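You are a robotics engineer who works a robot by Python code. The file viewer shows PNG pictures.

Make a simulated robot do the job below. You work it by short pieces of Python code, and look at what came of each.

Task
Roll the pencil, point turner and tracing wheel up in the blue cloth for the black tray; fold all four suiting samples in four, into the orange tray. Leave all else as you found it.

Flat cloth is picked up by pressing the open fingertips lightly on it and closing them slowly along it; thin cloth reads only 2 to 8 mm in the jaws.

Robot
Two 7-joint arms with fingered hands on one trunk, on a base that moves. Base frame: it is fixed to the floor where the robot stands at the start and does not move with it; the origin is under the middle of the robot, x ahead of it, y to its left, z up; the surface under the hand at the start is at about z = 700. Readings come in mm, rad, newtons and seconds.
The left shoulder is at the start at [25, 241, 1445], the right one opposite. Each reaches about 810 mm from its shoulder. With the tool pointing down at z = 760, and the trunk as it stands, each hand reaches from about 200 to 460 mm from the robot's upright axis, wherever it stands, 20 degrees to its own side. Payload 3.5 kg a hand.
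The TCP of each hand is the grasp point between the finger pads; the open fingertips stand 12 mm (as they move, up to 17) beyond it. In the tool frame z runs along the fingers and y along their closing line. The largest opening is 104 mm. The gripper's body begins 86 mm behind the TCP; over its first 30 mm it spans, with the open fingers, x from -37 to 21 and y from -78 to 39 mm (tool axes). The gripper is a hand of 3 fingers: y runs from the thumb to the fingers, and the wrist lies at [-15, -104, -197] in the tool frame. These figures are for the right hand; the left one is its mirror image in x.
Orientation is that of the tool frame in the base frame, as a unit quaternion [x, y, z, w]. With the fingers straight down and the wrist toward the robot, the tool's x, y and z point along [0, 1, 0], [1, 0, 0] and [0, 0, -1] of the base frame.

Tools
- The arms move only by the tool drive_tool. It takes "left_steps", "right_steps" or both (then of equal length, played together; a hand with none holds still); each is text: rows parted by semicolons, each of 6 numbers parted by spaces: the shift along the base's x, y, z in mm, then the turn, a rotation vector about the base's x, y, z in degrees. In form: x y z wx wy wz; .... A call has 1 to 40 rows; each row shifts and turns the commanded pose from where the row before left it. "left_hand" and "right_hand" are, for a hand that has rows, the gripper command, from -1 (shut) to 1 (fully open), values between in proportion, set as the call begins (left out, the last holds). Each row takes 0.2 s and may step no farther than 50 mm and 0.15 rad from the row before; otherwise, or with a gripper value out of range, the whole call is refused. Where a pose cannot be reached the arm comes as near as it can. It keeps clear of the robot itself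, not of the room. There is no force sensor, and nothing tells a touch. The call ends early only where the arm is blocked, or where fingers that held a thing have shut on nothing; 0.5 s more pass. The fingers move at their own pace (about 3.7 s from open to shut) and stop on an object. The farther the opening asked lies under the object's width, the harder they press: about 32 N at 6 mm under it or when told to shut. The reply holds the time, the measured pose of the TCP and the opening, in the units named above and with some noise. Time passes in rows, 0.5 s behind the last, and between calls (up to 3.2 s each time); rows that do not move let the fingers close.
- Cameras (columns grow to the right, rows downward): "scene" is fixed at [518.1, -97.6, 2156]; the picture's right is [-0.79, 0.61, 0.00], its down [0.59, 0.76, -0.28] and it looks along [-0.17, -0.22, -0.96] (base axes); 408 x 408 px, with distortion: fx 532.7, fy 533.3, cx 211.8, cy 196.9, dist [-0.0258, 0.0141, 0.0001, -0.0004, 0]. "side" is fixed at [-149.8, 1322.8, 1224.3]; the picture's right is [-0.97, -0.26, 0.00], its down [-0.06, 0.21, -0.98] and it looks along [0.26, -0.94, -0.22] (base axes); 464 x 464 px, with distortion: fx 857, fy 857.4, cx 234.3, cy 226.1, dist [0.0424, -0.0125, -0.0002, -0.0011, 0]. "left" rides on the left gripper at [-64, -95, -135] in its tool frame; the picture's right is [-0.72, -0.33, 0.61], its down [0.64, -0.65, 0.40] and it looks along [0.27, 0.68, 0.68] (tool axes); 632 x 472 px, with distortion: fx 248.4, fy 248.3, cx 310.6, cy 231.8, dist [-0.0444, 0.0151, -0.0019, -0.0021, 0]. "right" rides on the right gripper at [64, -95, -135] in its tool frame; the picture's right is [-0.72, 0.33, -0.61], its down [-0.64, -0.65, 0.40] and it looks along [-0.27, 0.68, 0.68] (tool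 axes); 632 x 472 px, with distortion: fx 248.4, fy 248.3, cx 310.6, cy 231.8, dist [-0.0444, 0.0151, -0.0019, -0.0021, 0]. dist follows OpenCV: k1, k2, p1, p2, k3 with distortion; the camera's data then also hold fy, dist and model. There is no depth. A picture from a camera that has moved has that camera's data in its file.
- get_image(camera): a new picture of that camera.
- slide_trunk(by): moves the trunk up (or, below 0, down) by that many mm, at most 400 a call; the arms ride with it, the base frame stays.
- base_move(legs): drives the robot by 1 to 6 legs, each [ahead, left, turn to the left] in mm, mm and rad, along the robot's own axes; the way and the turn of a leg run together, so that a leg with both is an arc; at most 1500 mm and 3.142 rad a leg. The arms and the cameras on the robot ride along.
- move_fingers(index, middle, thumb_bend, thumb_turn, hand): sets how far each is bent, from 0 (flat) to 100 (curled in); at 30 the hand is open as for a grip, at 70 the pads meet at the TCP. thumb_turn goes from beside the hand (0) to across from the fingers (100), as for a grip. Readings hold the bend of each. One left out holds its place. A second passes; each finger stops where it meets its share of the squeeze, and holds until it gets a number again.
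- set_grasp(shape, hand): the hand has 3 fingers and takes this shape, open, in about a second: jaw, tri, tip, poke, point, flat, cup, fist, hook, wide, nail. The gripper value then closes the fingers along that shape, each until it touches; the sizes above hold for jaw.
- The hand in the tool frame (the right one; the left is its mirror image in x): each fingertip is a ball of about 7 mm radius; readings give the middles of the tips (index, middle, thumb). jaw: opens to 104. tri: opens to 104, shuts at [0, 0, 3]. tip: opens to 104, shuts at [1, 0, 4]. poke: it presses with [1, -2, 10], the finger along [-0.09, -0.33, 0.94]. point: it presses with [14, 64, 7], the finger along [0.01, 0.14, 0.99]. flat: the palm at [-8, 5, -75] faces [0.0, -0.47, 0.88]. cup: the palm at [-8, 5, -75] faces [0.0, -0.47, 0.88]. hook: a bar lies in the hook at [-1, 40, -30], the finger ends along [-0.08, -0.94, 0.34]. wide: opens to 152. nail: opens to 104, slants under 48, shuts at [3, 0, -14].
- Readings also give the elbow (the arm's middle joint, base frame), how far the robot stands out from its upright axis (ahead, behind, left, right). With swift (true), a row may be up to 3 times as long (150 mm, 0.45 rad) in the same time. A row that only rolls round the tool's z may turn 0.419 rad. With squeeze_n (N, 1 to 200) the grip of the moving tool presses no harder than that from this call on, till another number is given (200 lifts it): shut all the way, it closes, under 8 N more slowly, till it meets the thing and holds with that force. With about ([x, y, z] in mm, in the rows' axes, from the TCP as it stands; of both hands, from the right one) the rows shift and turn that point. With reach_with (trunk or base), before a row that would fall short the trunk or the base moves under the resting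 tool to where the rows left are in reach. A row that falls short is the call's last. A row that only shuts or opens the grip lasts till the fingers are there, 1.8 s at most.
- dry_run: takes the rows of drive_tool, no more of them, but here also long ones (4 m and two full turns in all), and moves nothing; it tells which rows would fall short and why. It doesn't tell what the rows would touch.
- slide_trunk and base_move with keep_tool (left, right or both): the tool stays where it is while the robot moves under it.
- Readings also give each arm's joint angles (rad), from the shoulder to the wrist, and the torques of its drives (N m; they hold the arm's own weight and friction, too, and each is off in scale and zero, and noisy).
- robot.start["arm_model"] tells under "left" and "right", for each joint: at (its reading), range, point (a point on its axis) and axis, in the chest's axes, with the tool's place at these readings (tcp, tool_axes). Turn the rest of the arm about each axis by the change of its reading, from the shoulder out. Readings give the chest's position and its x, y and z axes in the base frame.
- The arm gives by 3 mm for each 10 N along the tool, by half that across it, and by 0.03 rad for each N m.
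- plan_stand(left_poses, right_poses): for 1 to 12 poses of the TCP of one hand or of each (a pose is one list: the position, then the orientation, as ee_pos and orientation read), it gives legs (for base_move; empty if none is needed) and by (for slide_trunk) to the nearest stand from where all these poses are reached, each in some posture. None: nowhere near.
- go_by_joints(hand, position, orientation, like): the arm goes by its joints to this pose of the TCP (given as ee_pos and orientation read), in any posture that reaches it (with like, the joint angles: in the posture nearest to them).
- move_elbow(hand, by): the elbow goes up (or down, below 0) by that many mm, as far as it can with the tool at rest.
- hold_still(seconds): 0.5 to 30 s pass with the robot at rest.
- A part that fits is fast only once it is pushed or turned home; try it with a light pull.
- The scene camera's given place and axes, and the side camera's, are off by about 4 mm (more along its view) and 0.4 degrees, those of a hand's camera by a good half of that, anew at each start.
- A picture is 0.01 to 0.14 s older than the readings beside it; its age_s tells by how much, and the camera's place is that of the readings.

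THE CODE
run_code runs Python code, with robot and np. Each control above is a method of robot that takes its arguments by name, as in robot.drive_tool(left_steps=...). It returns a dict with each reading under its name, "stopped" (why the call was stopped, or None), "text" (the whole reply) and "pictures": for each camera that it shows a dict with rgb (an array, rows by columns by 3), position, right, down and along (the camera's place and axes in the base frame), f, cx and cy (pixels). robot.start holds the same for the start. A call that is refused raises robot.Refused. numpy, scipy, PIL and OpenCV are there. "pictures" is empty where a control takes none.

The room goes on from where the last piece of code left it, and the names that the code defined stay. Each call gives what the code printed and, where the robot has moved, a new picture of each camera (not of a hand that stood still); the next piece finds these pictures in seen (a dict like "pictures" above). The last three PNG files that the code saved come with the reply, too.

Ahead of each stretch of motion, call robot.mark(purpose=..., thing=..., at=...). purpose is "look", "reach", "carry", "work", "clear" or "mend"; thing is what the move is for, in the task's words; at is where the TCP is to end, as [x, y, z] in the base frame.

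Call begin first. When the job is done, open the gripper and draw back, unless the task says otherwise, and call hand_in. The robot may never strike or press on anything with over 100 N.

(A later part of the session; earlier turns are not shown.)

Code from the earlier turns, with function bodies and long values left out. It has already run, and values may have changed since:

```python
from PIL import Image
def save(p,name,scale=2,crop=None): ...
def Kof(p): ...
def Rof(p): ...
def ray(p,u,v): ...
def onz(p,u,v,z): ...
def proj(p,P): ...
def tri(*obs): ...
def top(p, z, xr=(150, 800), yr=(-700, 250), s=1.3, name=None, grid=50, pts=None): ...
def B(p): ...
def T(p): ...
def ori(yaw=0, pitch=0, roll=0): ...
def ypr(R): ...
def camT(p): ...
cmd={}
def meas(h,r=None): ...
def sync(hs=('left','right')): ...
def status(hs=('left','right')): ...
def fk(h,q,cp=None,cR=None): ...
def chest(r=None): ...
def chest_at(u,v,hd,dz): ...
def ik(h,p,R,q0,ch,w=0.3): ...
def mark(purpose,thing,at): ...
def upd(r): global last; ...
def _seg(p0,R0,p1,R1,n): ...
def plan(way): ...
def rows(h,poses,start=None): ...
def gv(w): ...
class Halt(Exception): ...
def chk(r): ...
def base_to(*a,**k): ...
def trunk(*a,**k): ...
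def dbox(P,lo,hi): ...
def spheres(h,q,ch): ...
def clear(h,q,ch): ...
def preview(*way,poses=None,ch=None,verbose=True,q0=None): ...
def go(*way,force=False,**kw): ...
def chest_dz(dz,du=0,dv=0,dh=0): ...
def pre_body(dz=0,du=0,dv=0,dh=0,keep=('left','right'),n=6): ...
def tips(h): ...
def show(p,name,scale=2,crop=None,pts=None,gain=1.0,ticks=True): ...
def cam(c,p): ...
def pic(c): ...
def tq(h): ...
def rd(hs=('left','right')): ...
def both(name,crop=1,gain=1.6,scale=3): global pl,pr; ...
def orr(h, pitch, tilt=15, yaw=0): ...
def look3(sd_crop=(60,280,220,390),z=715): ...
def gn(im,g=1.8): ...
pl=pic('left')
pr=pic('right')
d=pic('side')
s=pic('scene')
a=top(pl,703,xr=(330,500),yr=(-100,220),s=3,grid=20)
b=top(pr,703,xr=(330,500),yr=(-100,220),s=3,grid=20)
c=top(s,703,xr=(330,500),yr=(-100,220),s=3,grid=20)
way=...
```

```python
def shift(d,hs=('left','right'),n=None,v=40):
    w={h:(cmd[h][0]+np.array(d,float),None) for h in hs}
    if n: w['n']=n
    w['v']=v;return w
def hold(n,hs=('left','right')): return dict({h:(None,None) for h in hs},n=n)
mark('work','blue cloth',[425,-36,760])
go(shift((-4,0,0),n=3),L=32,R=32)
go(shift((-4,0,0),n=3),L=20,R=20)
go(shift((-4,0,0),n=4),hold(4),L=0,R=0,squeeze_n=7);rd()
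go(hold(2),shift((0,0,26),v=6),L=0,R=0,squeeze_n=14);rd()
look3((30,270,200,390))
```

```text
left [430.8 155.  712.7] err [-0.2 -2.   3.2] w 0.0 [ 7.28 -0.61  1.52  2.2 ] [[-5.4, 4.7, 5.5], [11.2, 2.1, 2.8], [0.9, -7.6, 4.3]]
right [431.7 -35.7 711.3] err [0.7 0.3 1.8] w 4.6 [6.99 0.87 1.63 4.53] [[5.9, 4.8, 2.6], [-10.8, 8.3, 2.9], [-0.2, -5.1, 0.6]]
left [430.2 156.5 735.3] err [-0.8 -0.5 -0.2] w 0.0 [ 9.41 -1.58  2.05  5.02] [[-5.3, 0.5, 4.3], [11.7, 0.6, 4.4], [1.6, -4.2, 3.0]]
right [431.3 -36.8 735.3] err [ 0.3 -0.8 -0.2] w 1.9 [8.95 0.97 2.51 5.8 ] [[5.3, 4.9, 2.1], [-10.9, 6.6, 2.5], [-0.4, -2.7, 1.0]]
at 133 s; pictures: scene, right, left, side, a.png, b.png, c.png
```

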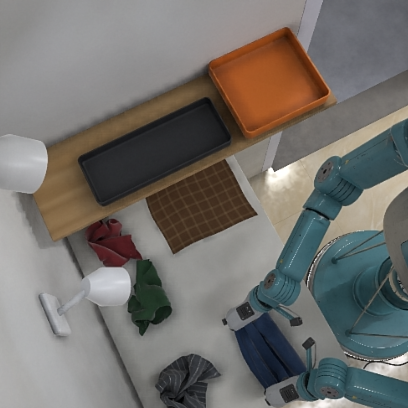

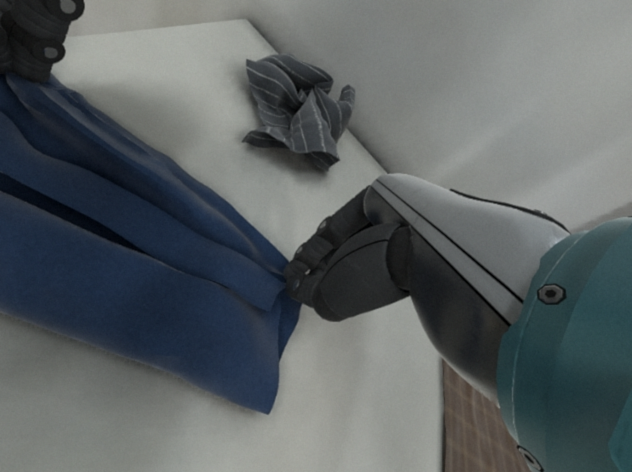

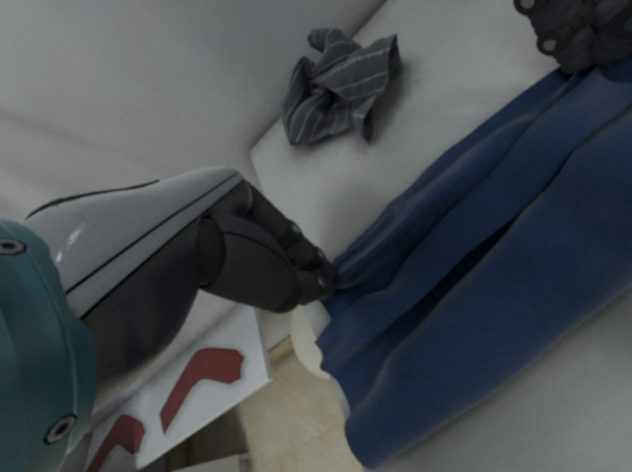

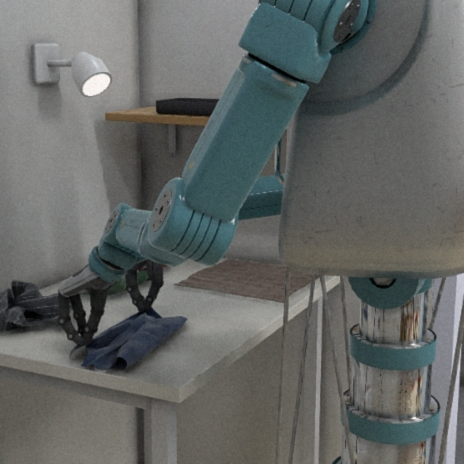

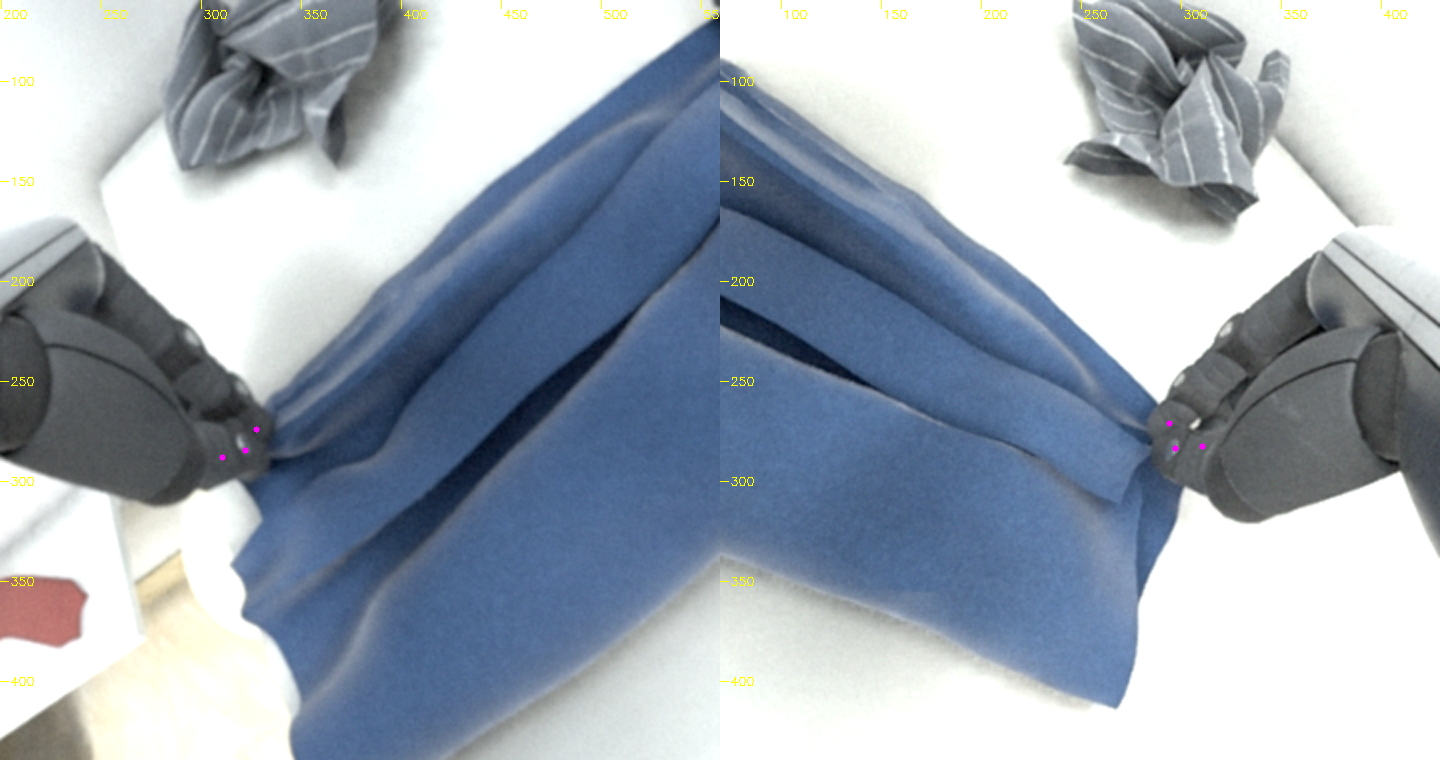

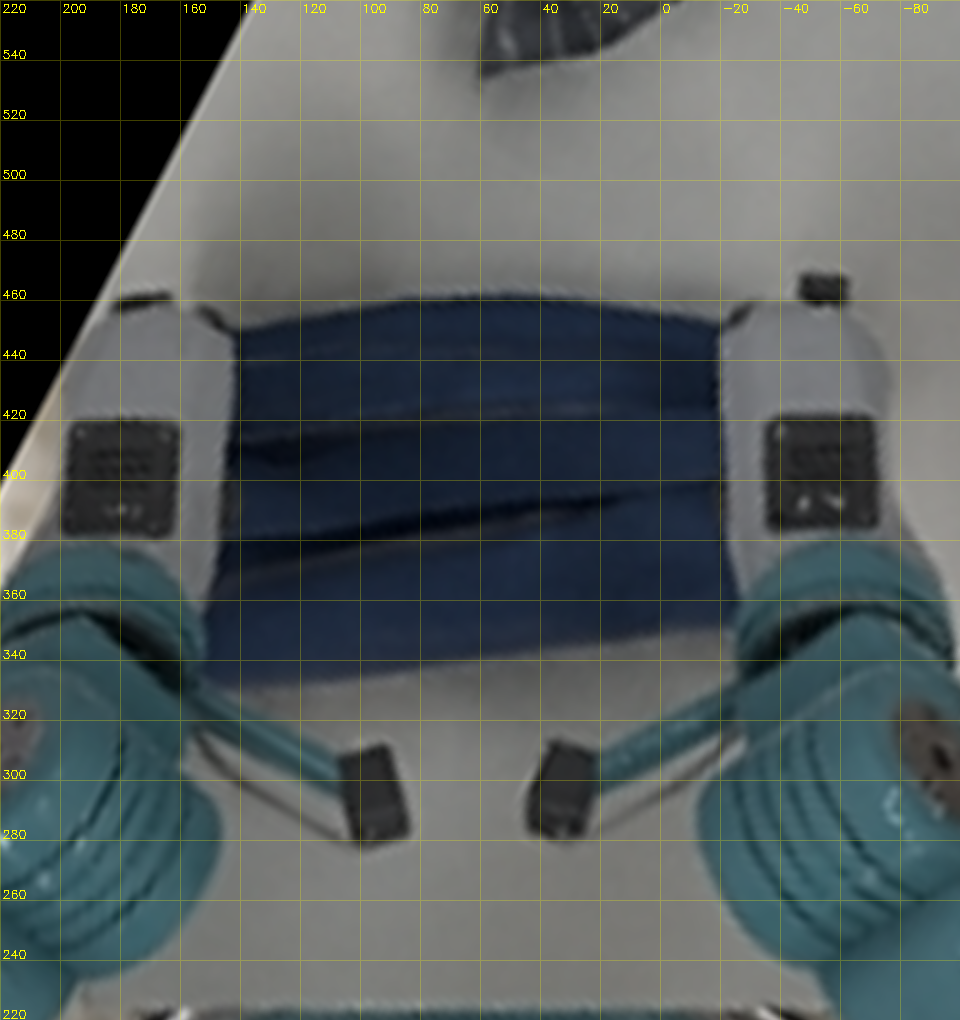

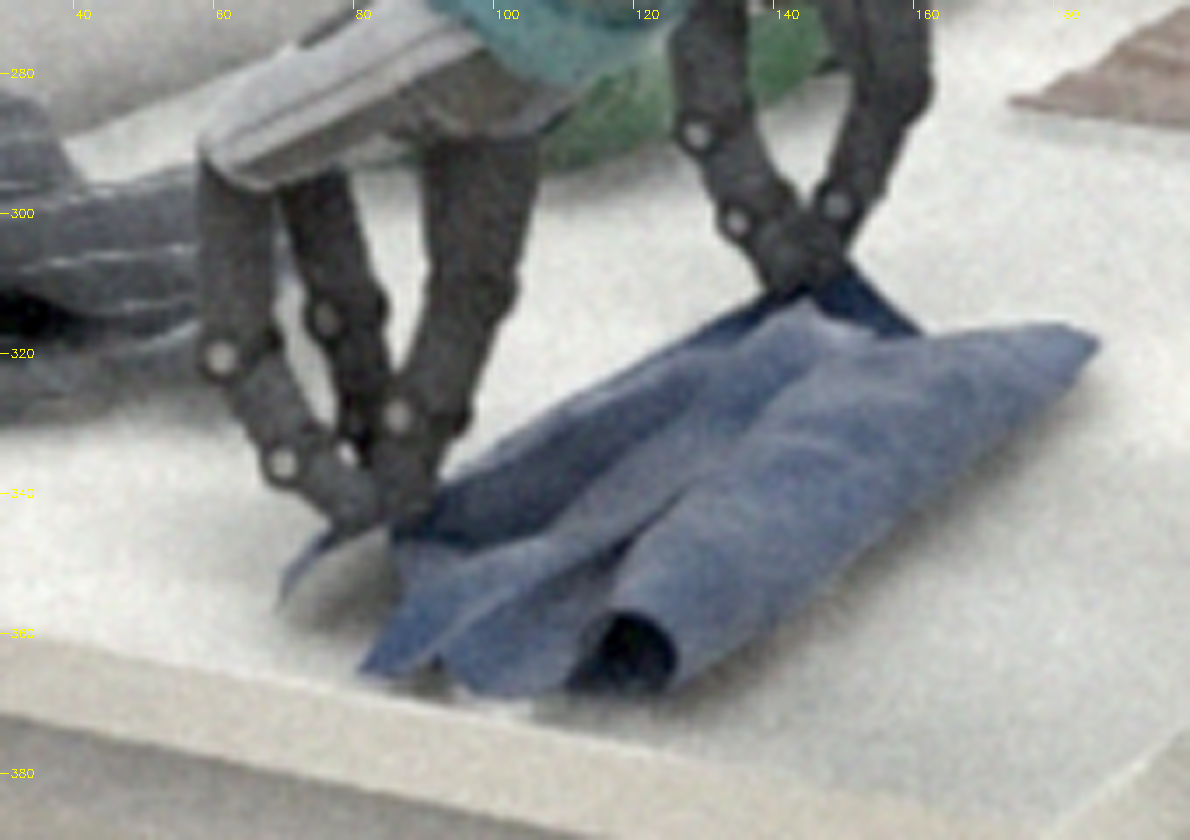

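```python
go(dict(right=((427,-35,765),ori(0,4)),left=((420,156,762),ori(0,4)),v=6));rd()
look3((30,250,200,390))
```

```text
left [419.5 156.  761.6] err [-0.5 -0.  -0.4] w 0.0 [ 9.07 -2.09  2.21  5.31] [[-5.3, 0.5, 4.3], [11.7, 0.6, 4.4], [1.6, -4.2, 3.0]]
right [426.9 -35.8 765. ] err [-0.1 -0.8  0. ] w 1.4 [8.9  1.34 2.26 6.19] [[5.3, 4.9, 2.1], [-9.4, 4.7, 3.1], [0.0, -2.2, 1.9]]
at 134 s; pictures: scene, right, left, side, a.png, b.png, c.png
```

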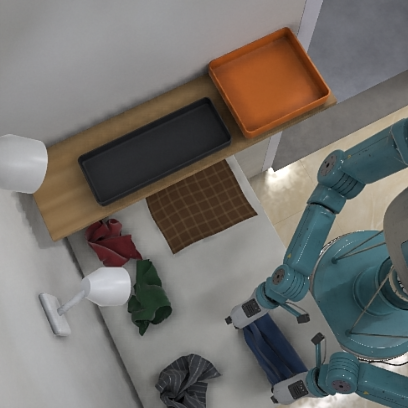

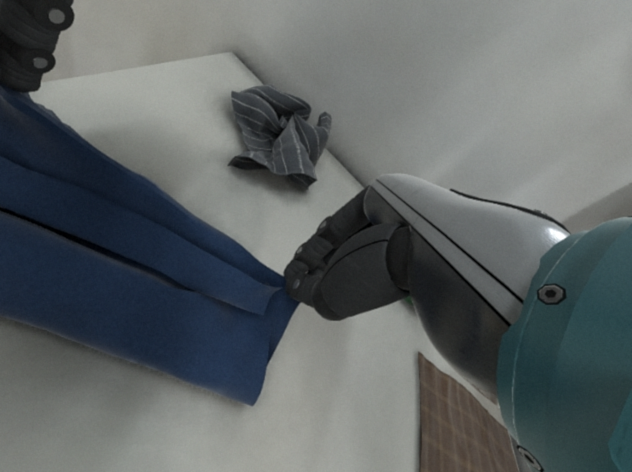

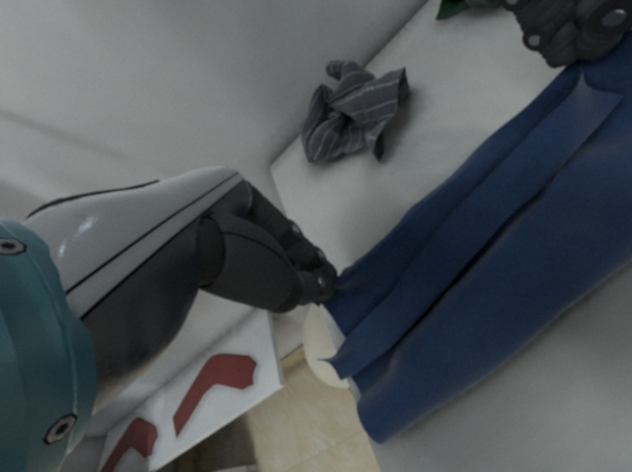

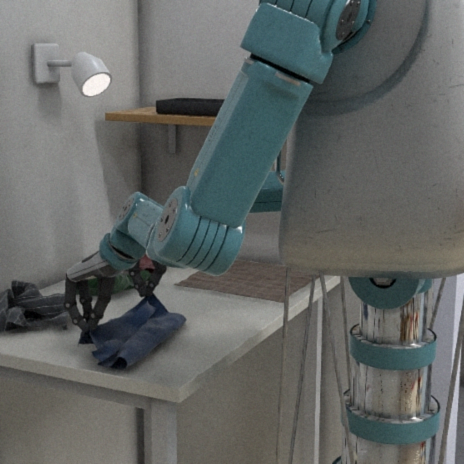

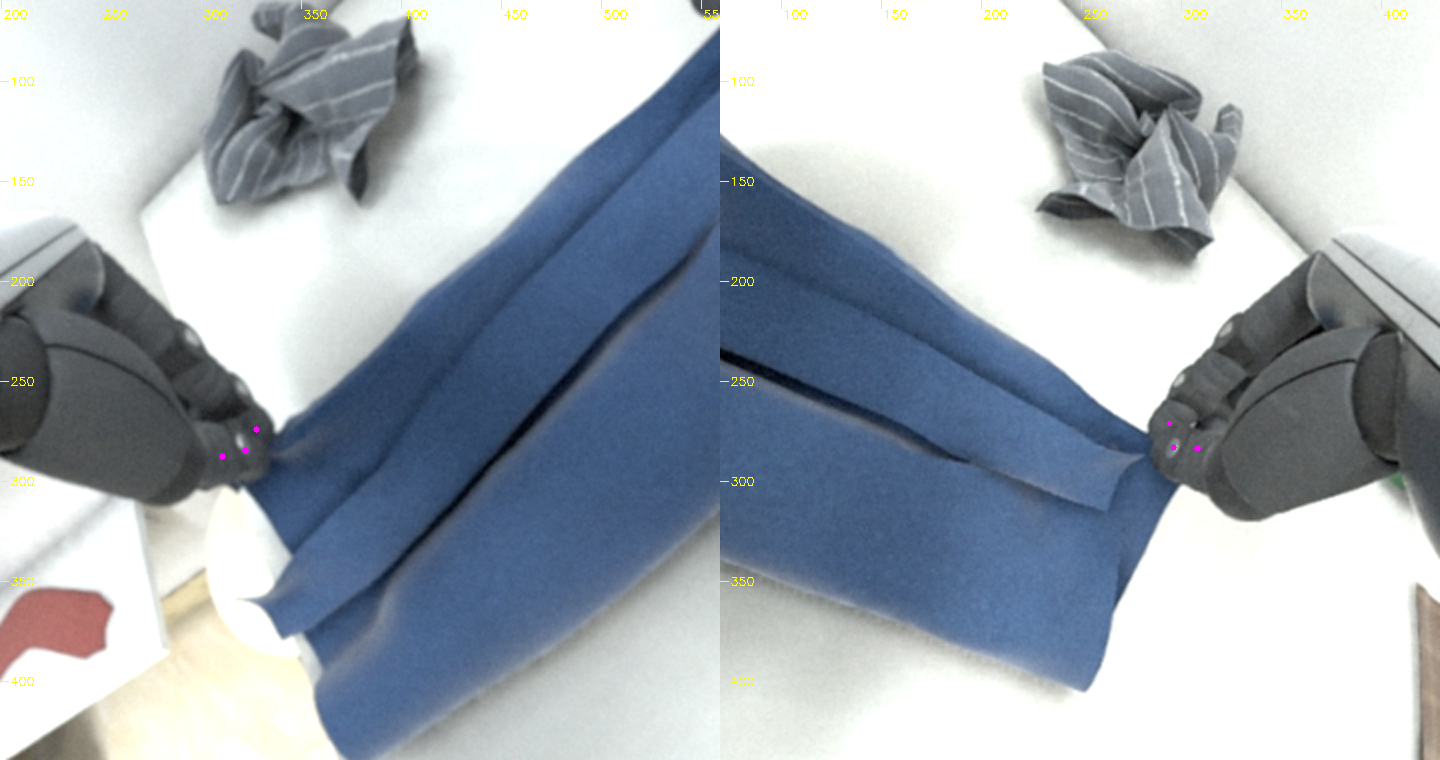

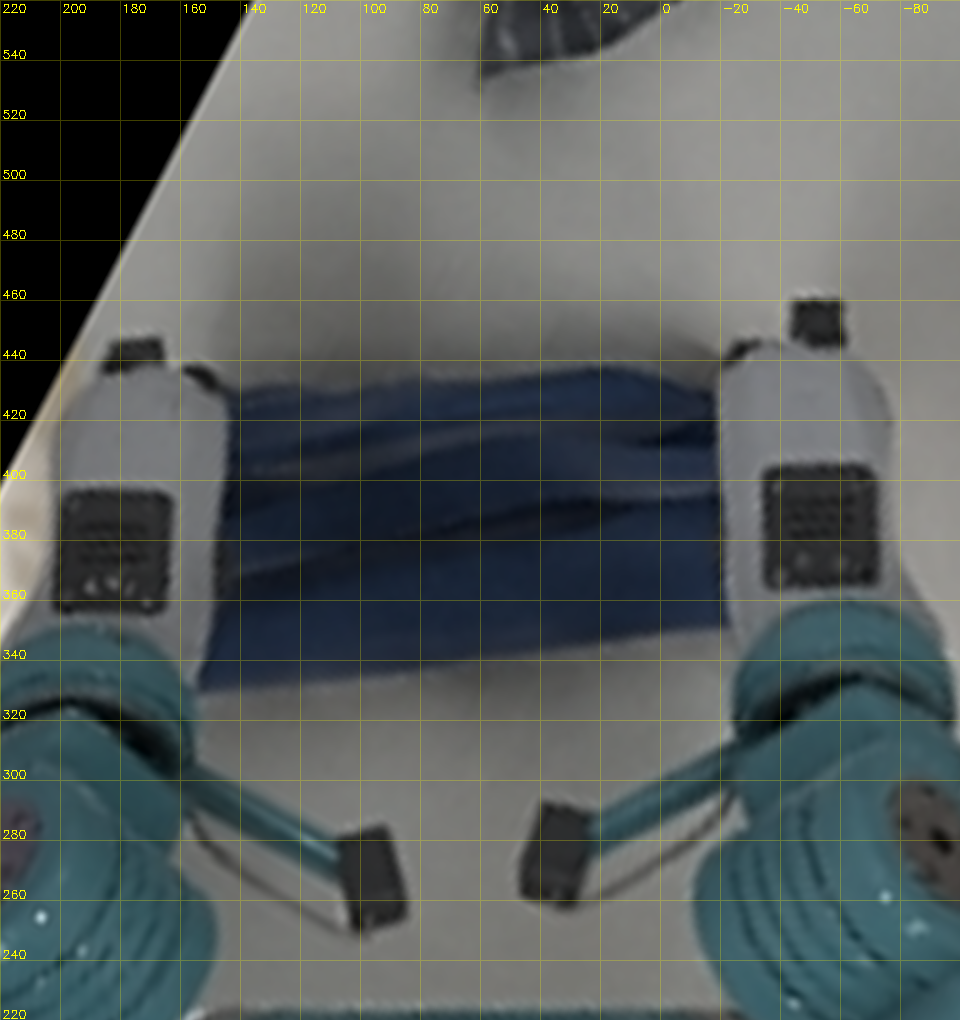

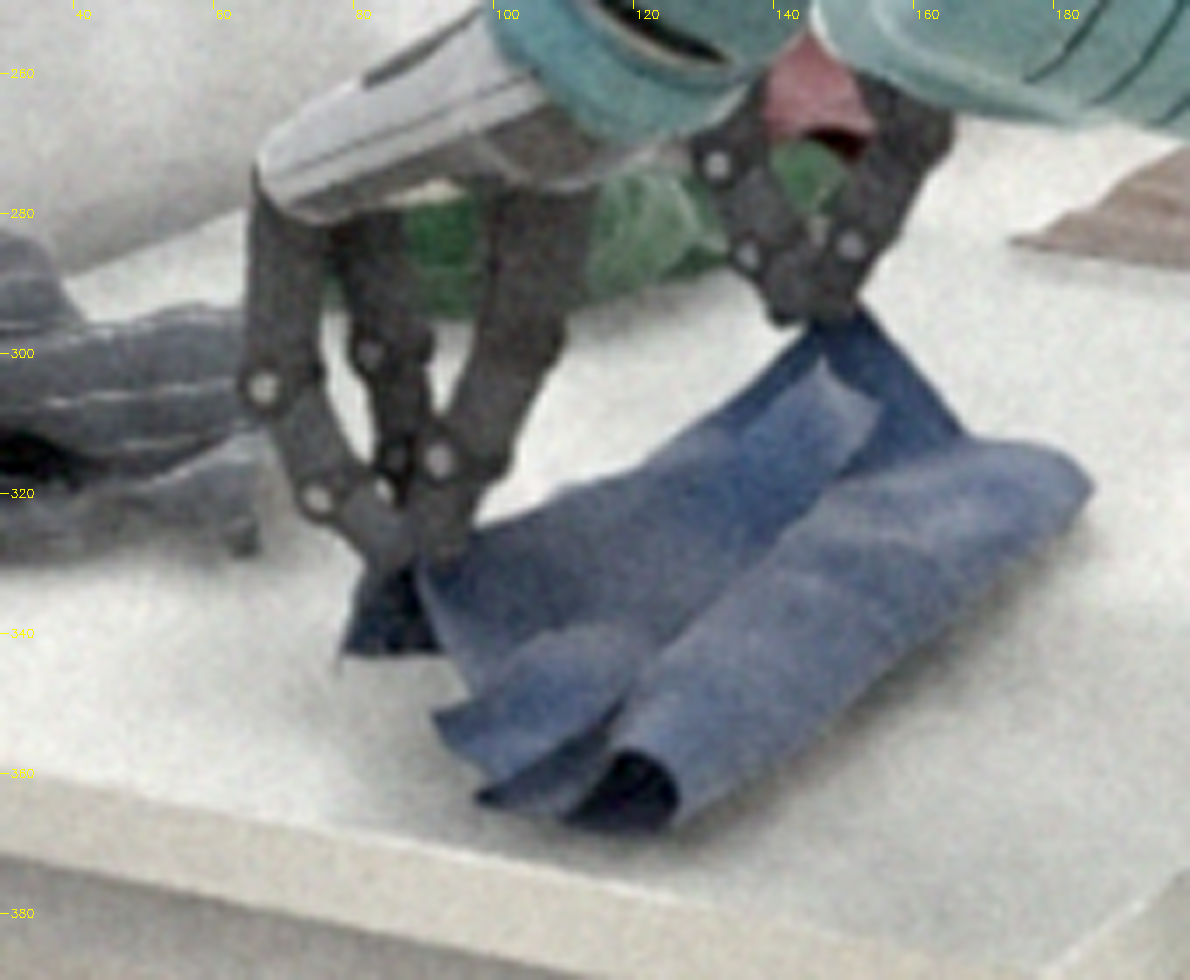

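```python
go(dict(right=((418,-35,800),ori(0,8)),left=((410,156,795),ori(0,8)),v=6));rd()
look3((30,230,200,390))
```

```text
left [408.8 156.  794.7] err [-1.2 -0.  -0.3] w 0.0 [ 8.8  -1.76  2.53  4.95] [[-5.3, 0.5, 4.3], [11.7, 0.6, 4.4], [1.6, -4.2, 3.0]]
right [417.6 -36.  799.7] err [-0.4 -1.  -0.3] w 1.4 [8.38 1.18 2.56 5.95] [[5.3, 4.9, 2.1], [-9.4, 4.7, 3.1], [0.0, -2.2, 1.9]]
at 136 s; pictures: scene, right, left, side, a.png, b.png, c.png
```

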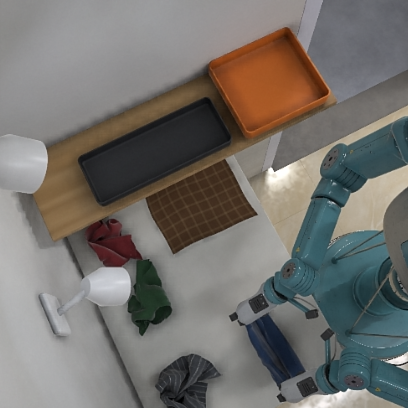

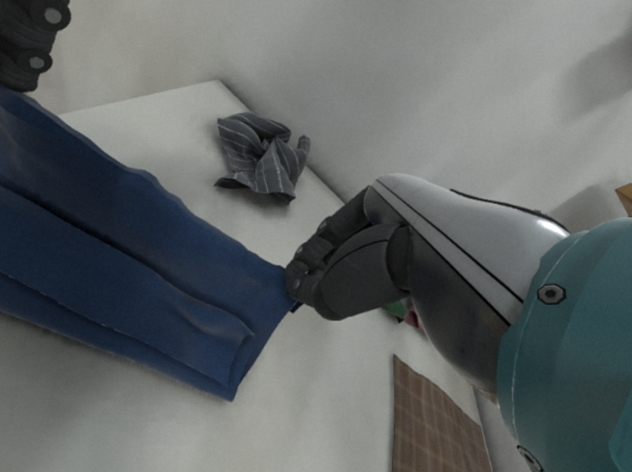

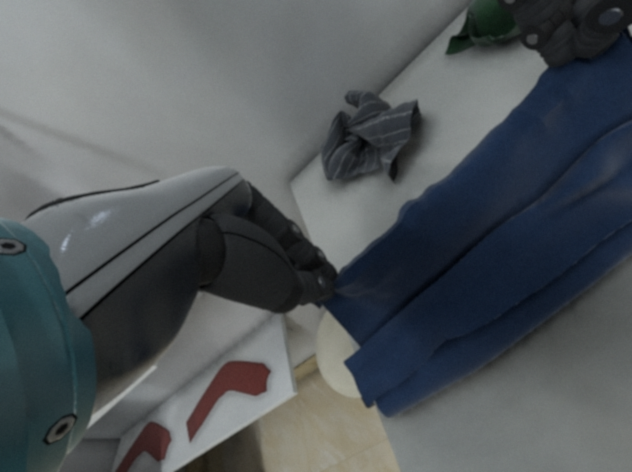

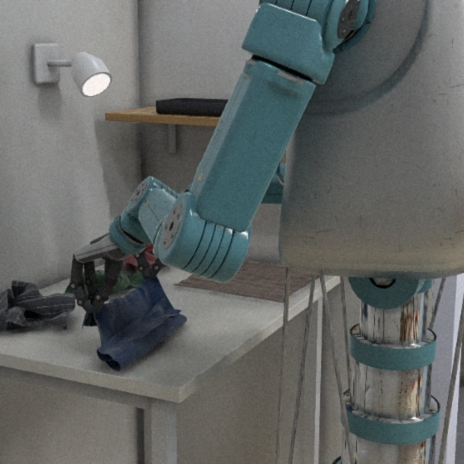

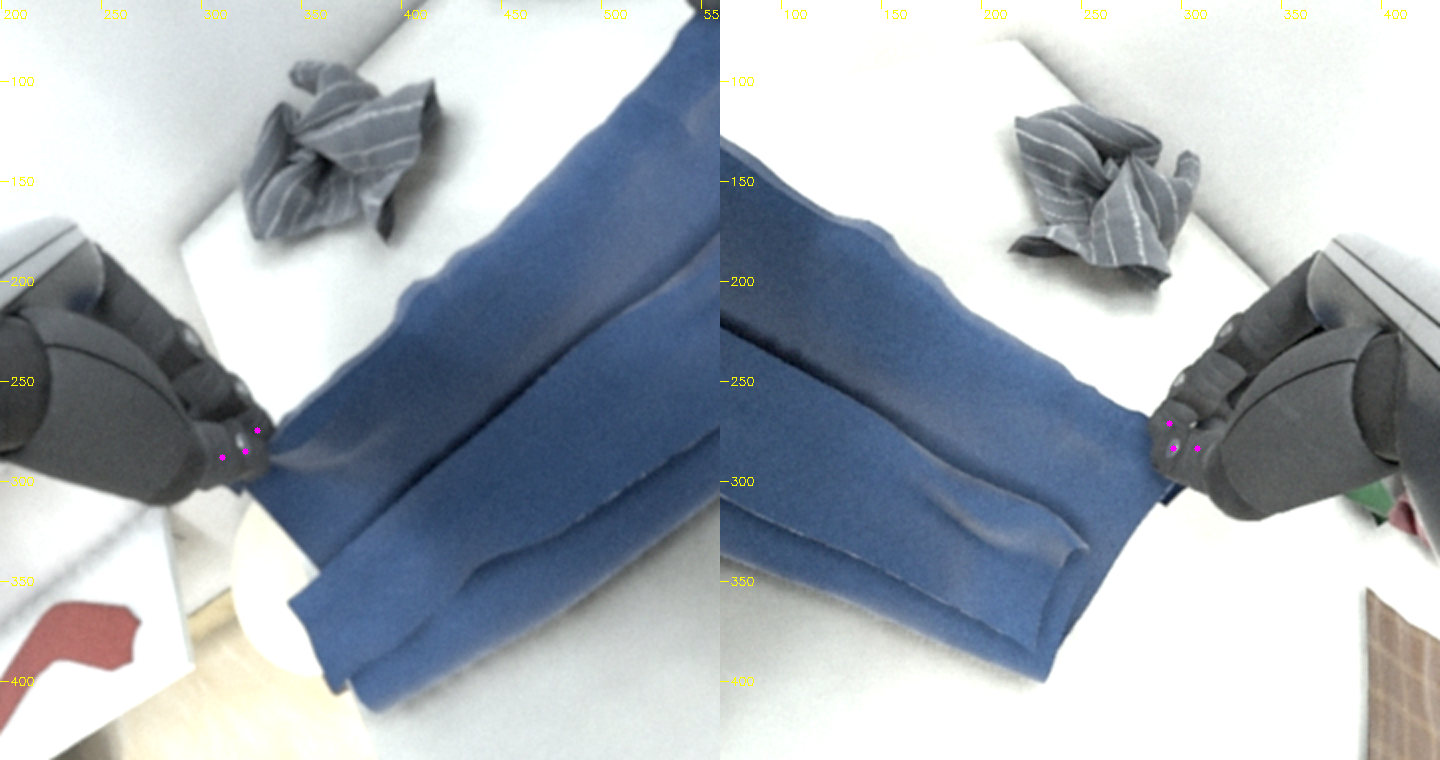

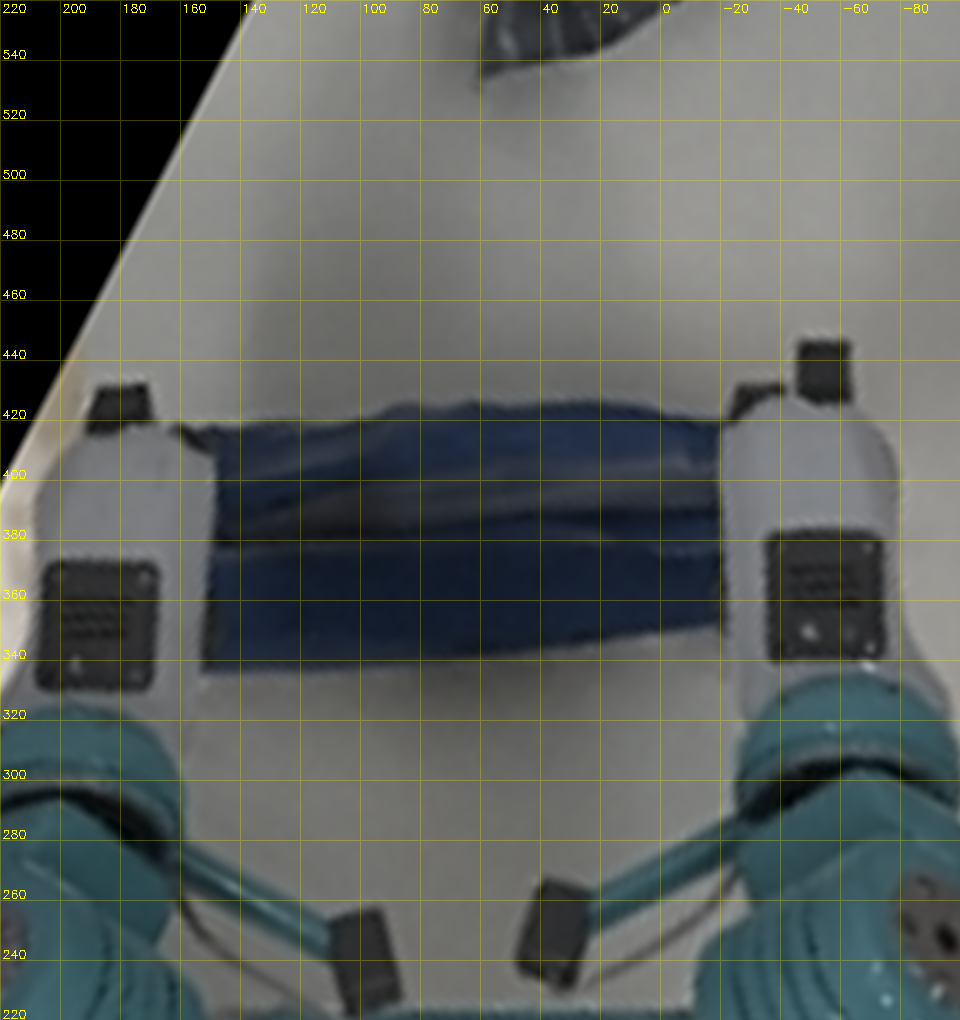

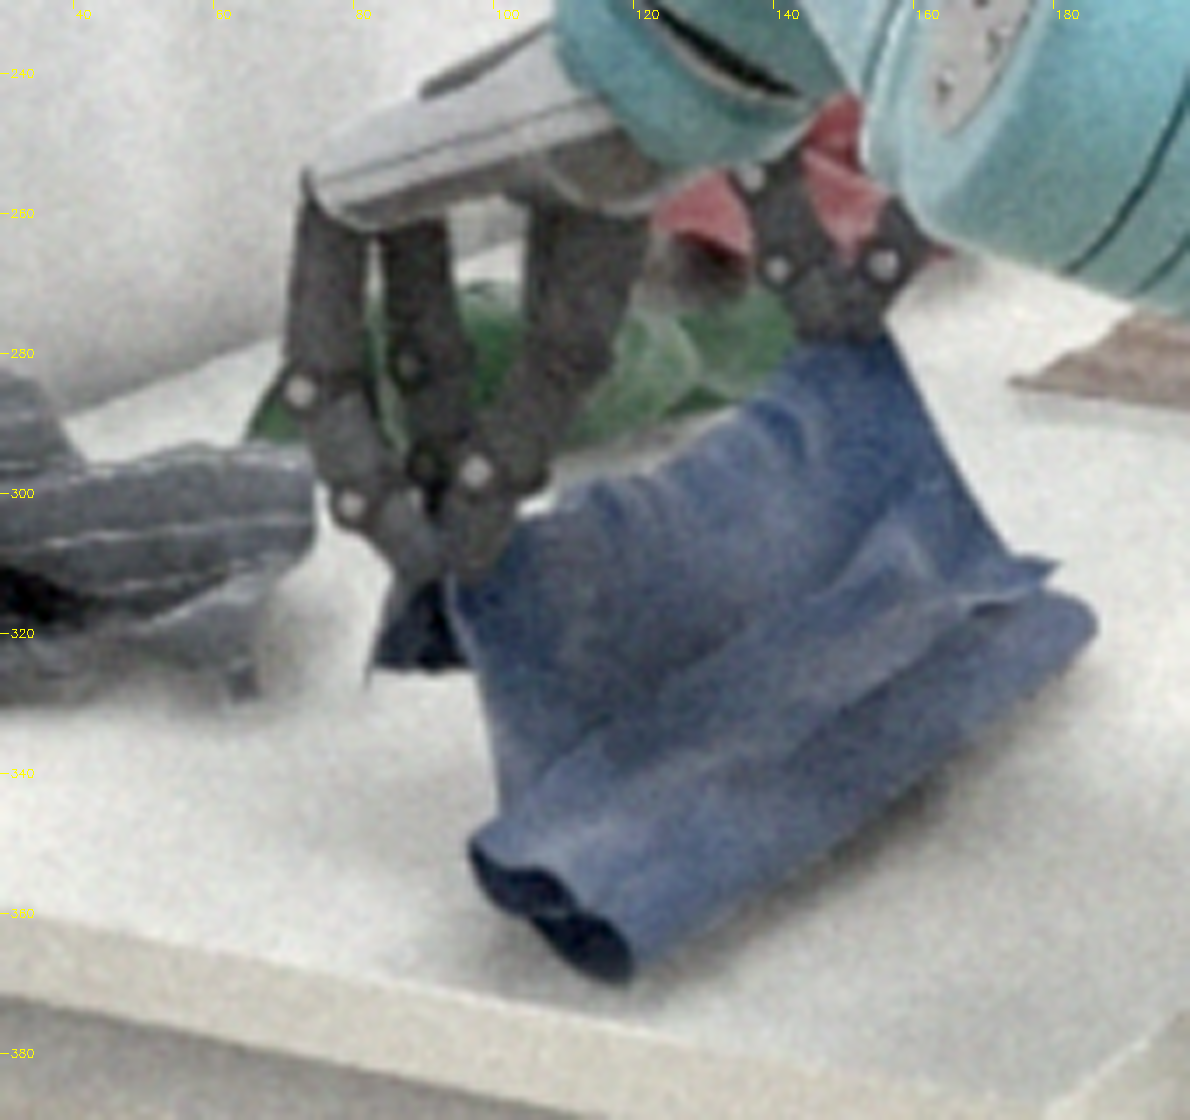

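```python
mark('mend','blue cloth',[425,-35,835])
go(dict(right=((424,-35,830),ori(0,8)),left=((420,156,826),ori(0,8)),v=6));rd()
look3((30,220,200,390))
```

```text
left [418.8 156.  825.8] err [-1.2 -0.  -0.2] w 0.0 [ 8.84 -1.15  2.38  4.76] [[-5.3, 0.5, 4.3], [11.7, 0.6, 4.4], [1.6, -4.2, 3.0]]
right [424.2 -35.8 829.8] err [ 0.2 -0.8 -0.2] w 1.4 [8.44 1.23 2.86 6.21] [[5.3, 4.9, 2.1], [-9.4, 4.7, 3.1], [0.0, -2.2, 1.9]]
at 138 s; pictures: scene, right, left, side, a.png, b.png, c.png
```

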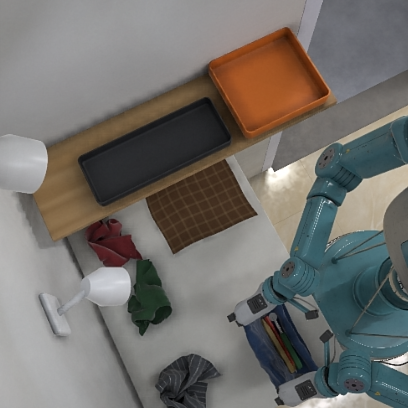

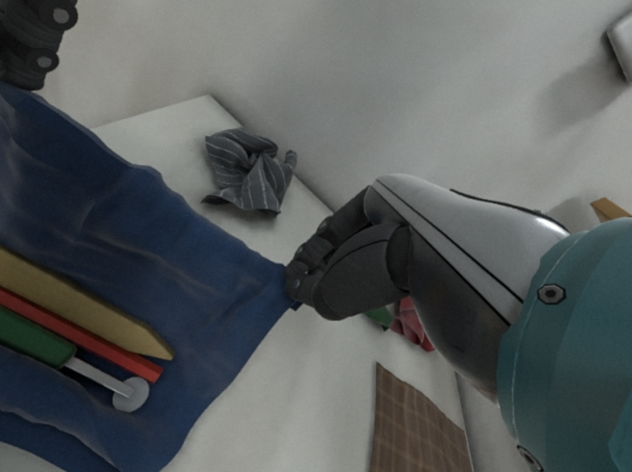

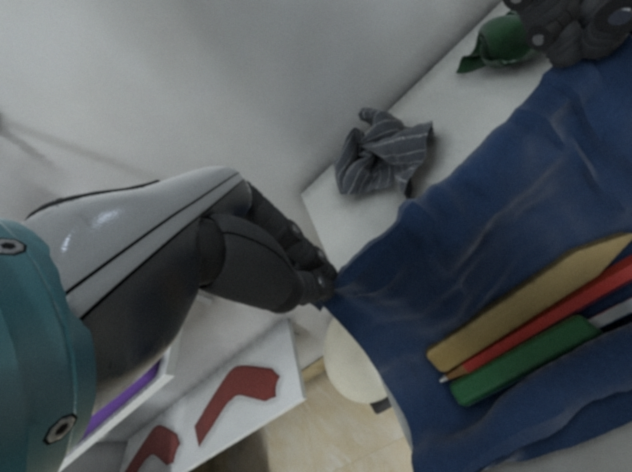

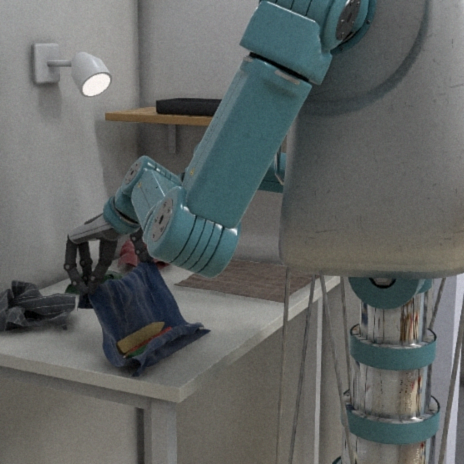

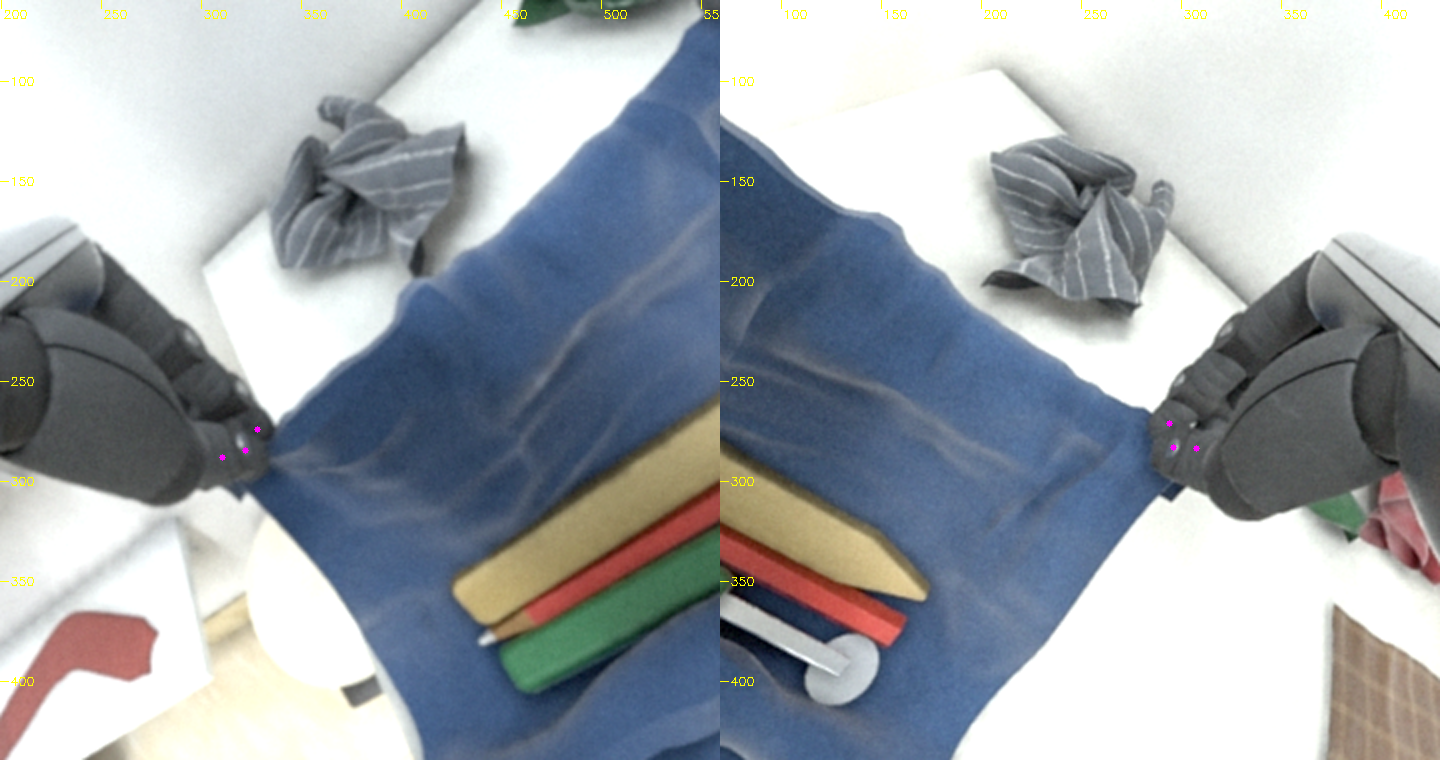

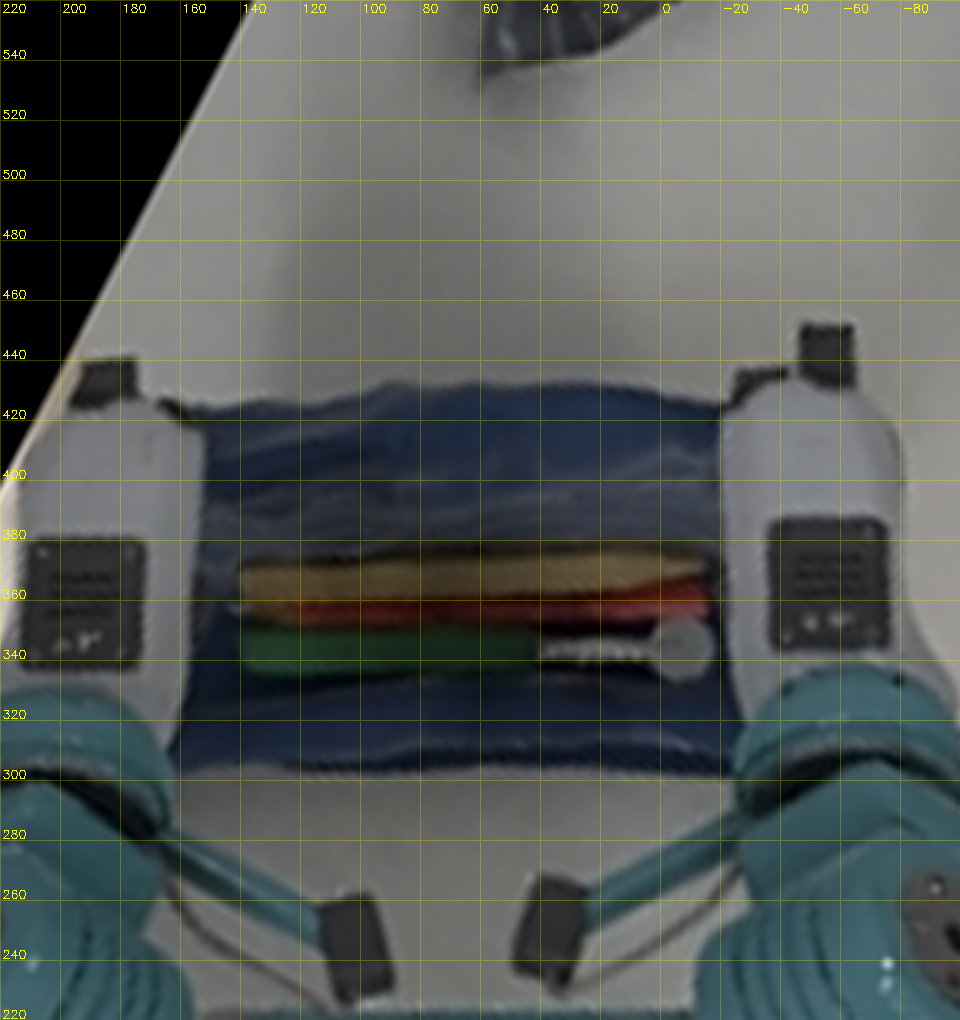

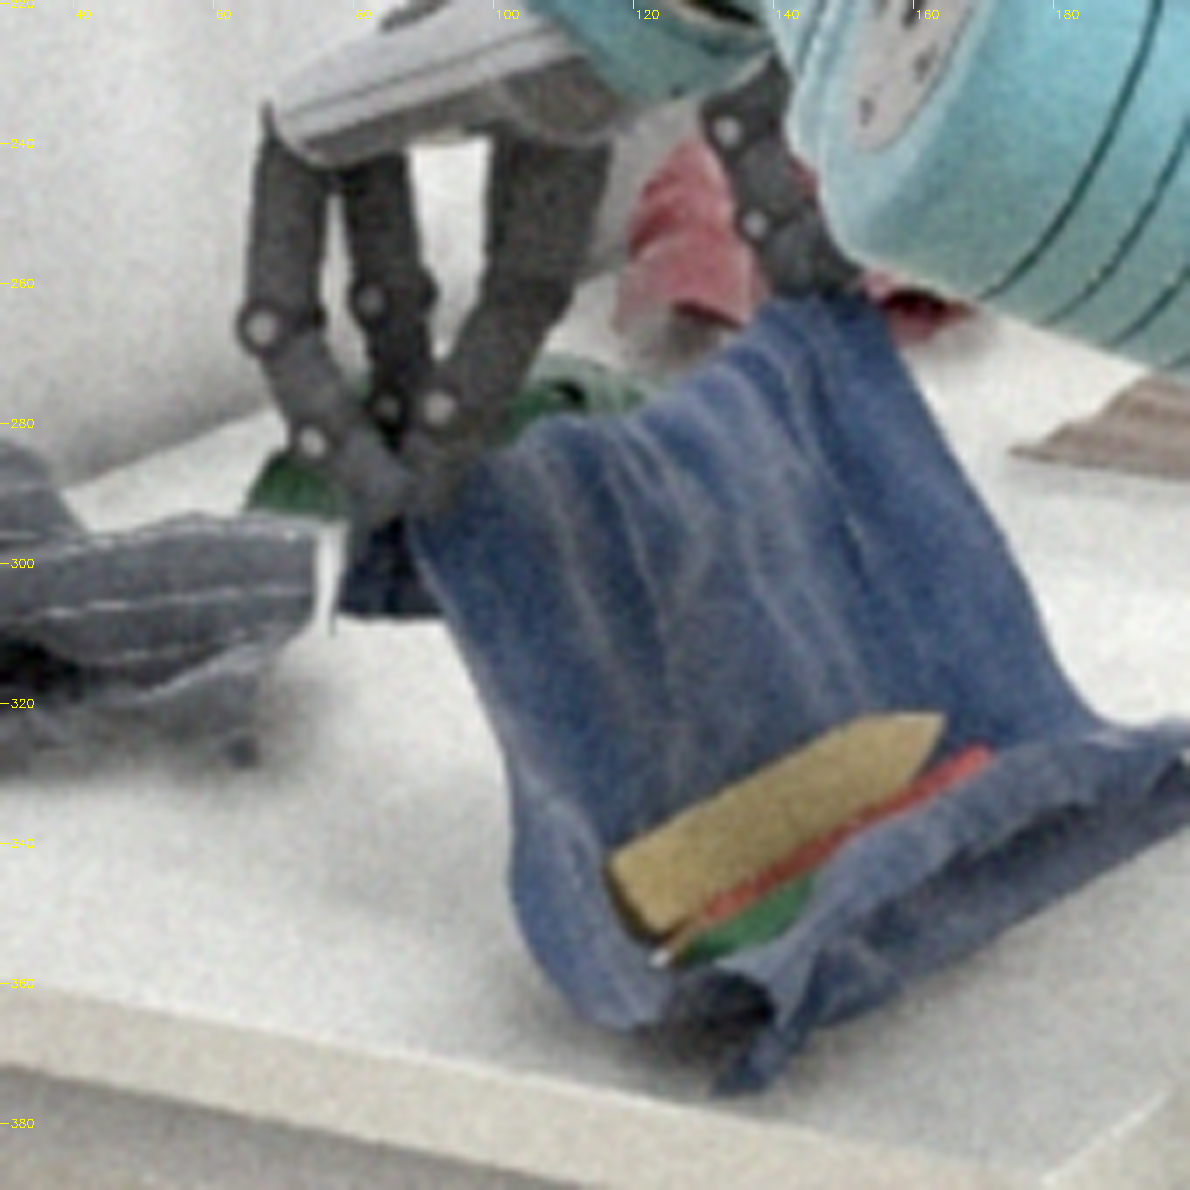

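```python
go(dict(right=((418,-36,857),ori(0,8)),left=((416,157,855),ori(0,8)),v=5));rd()
pl=pic('left');pr=pic('right')
Image.fromarray(np.hstack([show(pl,None,2,(300,172,632,472),None,2),show(pr,None,2,(0,172,332,472),None,2)])).save('a.png')
s=pic('scene');Image.fromarray(gn(top(s,710,xr=(220,480),yr=(-100,220),s=3,grid=20),1.6)).save('b.png')
d=pic('side');show(d,'c.png',6,(50,220,240,390),None,1.6)
```

```text
left [415.5 156.7 854.9] err [-0.5 -0.3 -0.1] w 0.0 [ 8.31 -0.87  2.57  5.23] [[-5.3, 0.5, 4.3], [11.7, 0.6, 4.4], [1.6, -4.2, 3.0]]
right [418.2 -37.3 857. ] err [ 0.2 -1.3  0. ] w 1.4 [8.53 1.04 2.63 5.82] [[5.3, 4.9, 2.1], [-9.4, 4.7, 3.1], [0.0, -2.2, 1.9]]
at 140 s; pictures: scene, right, left, side, a.png, b.png, c.png
```

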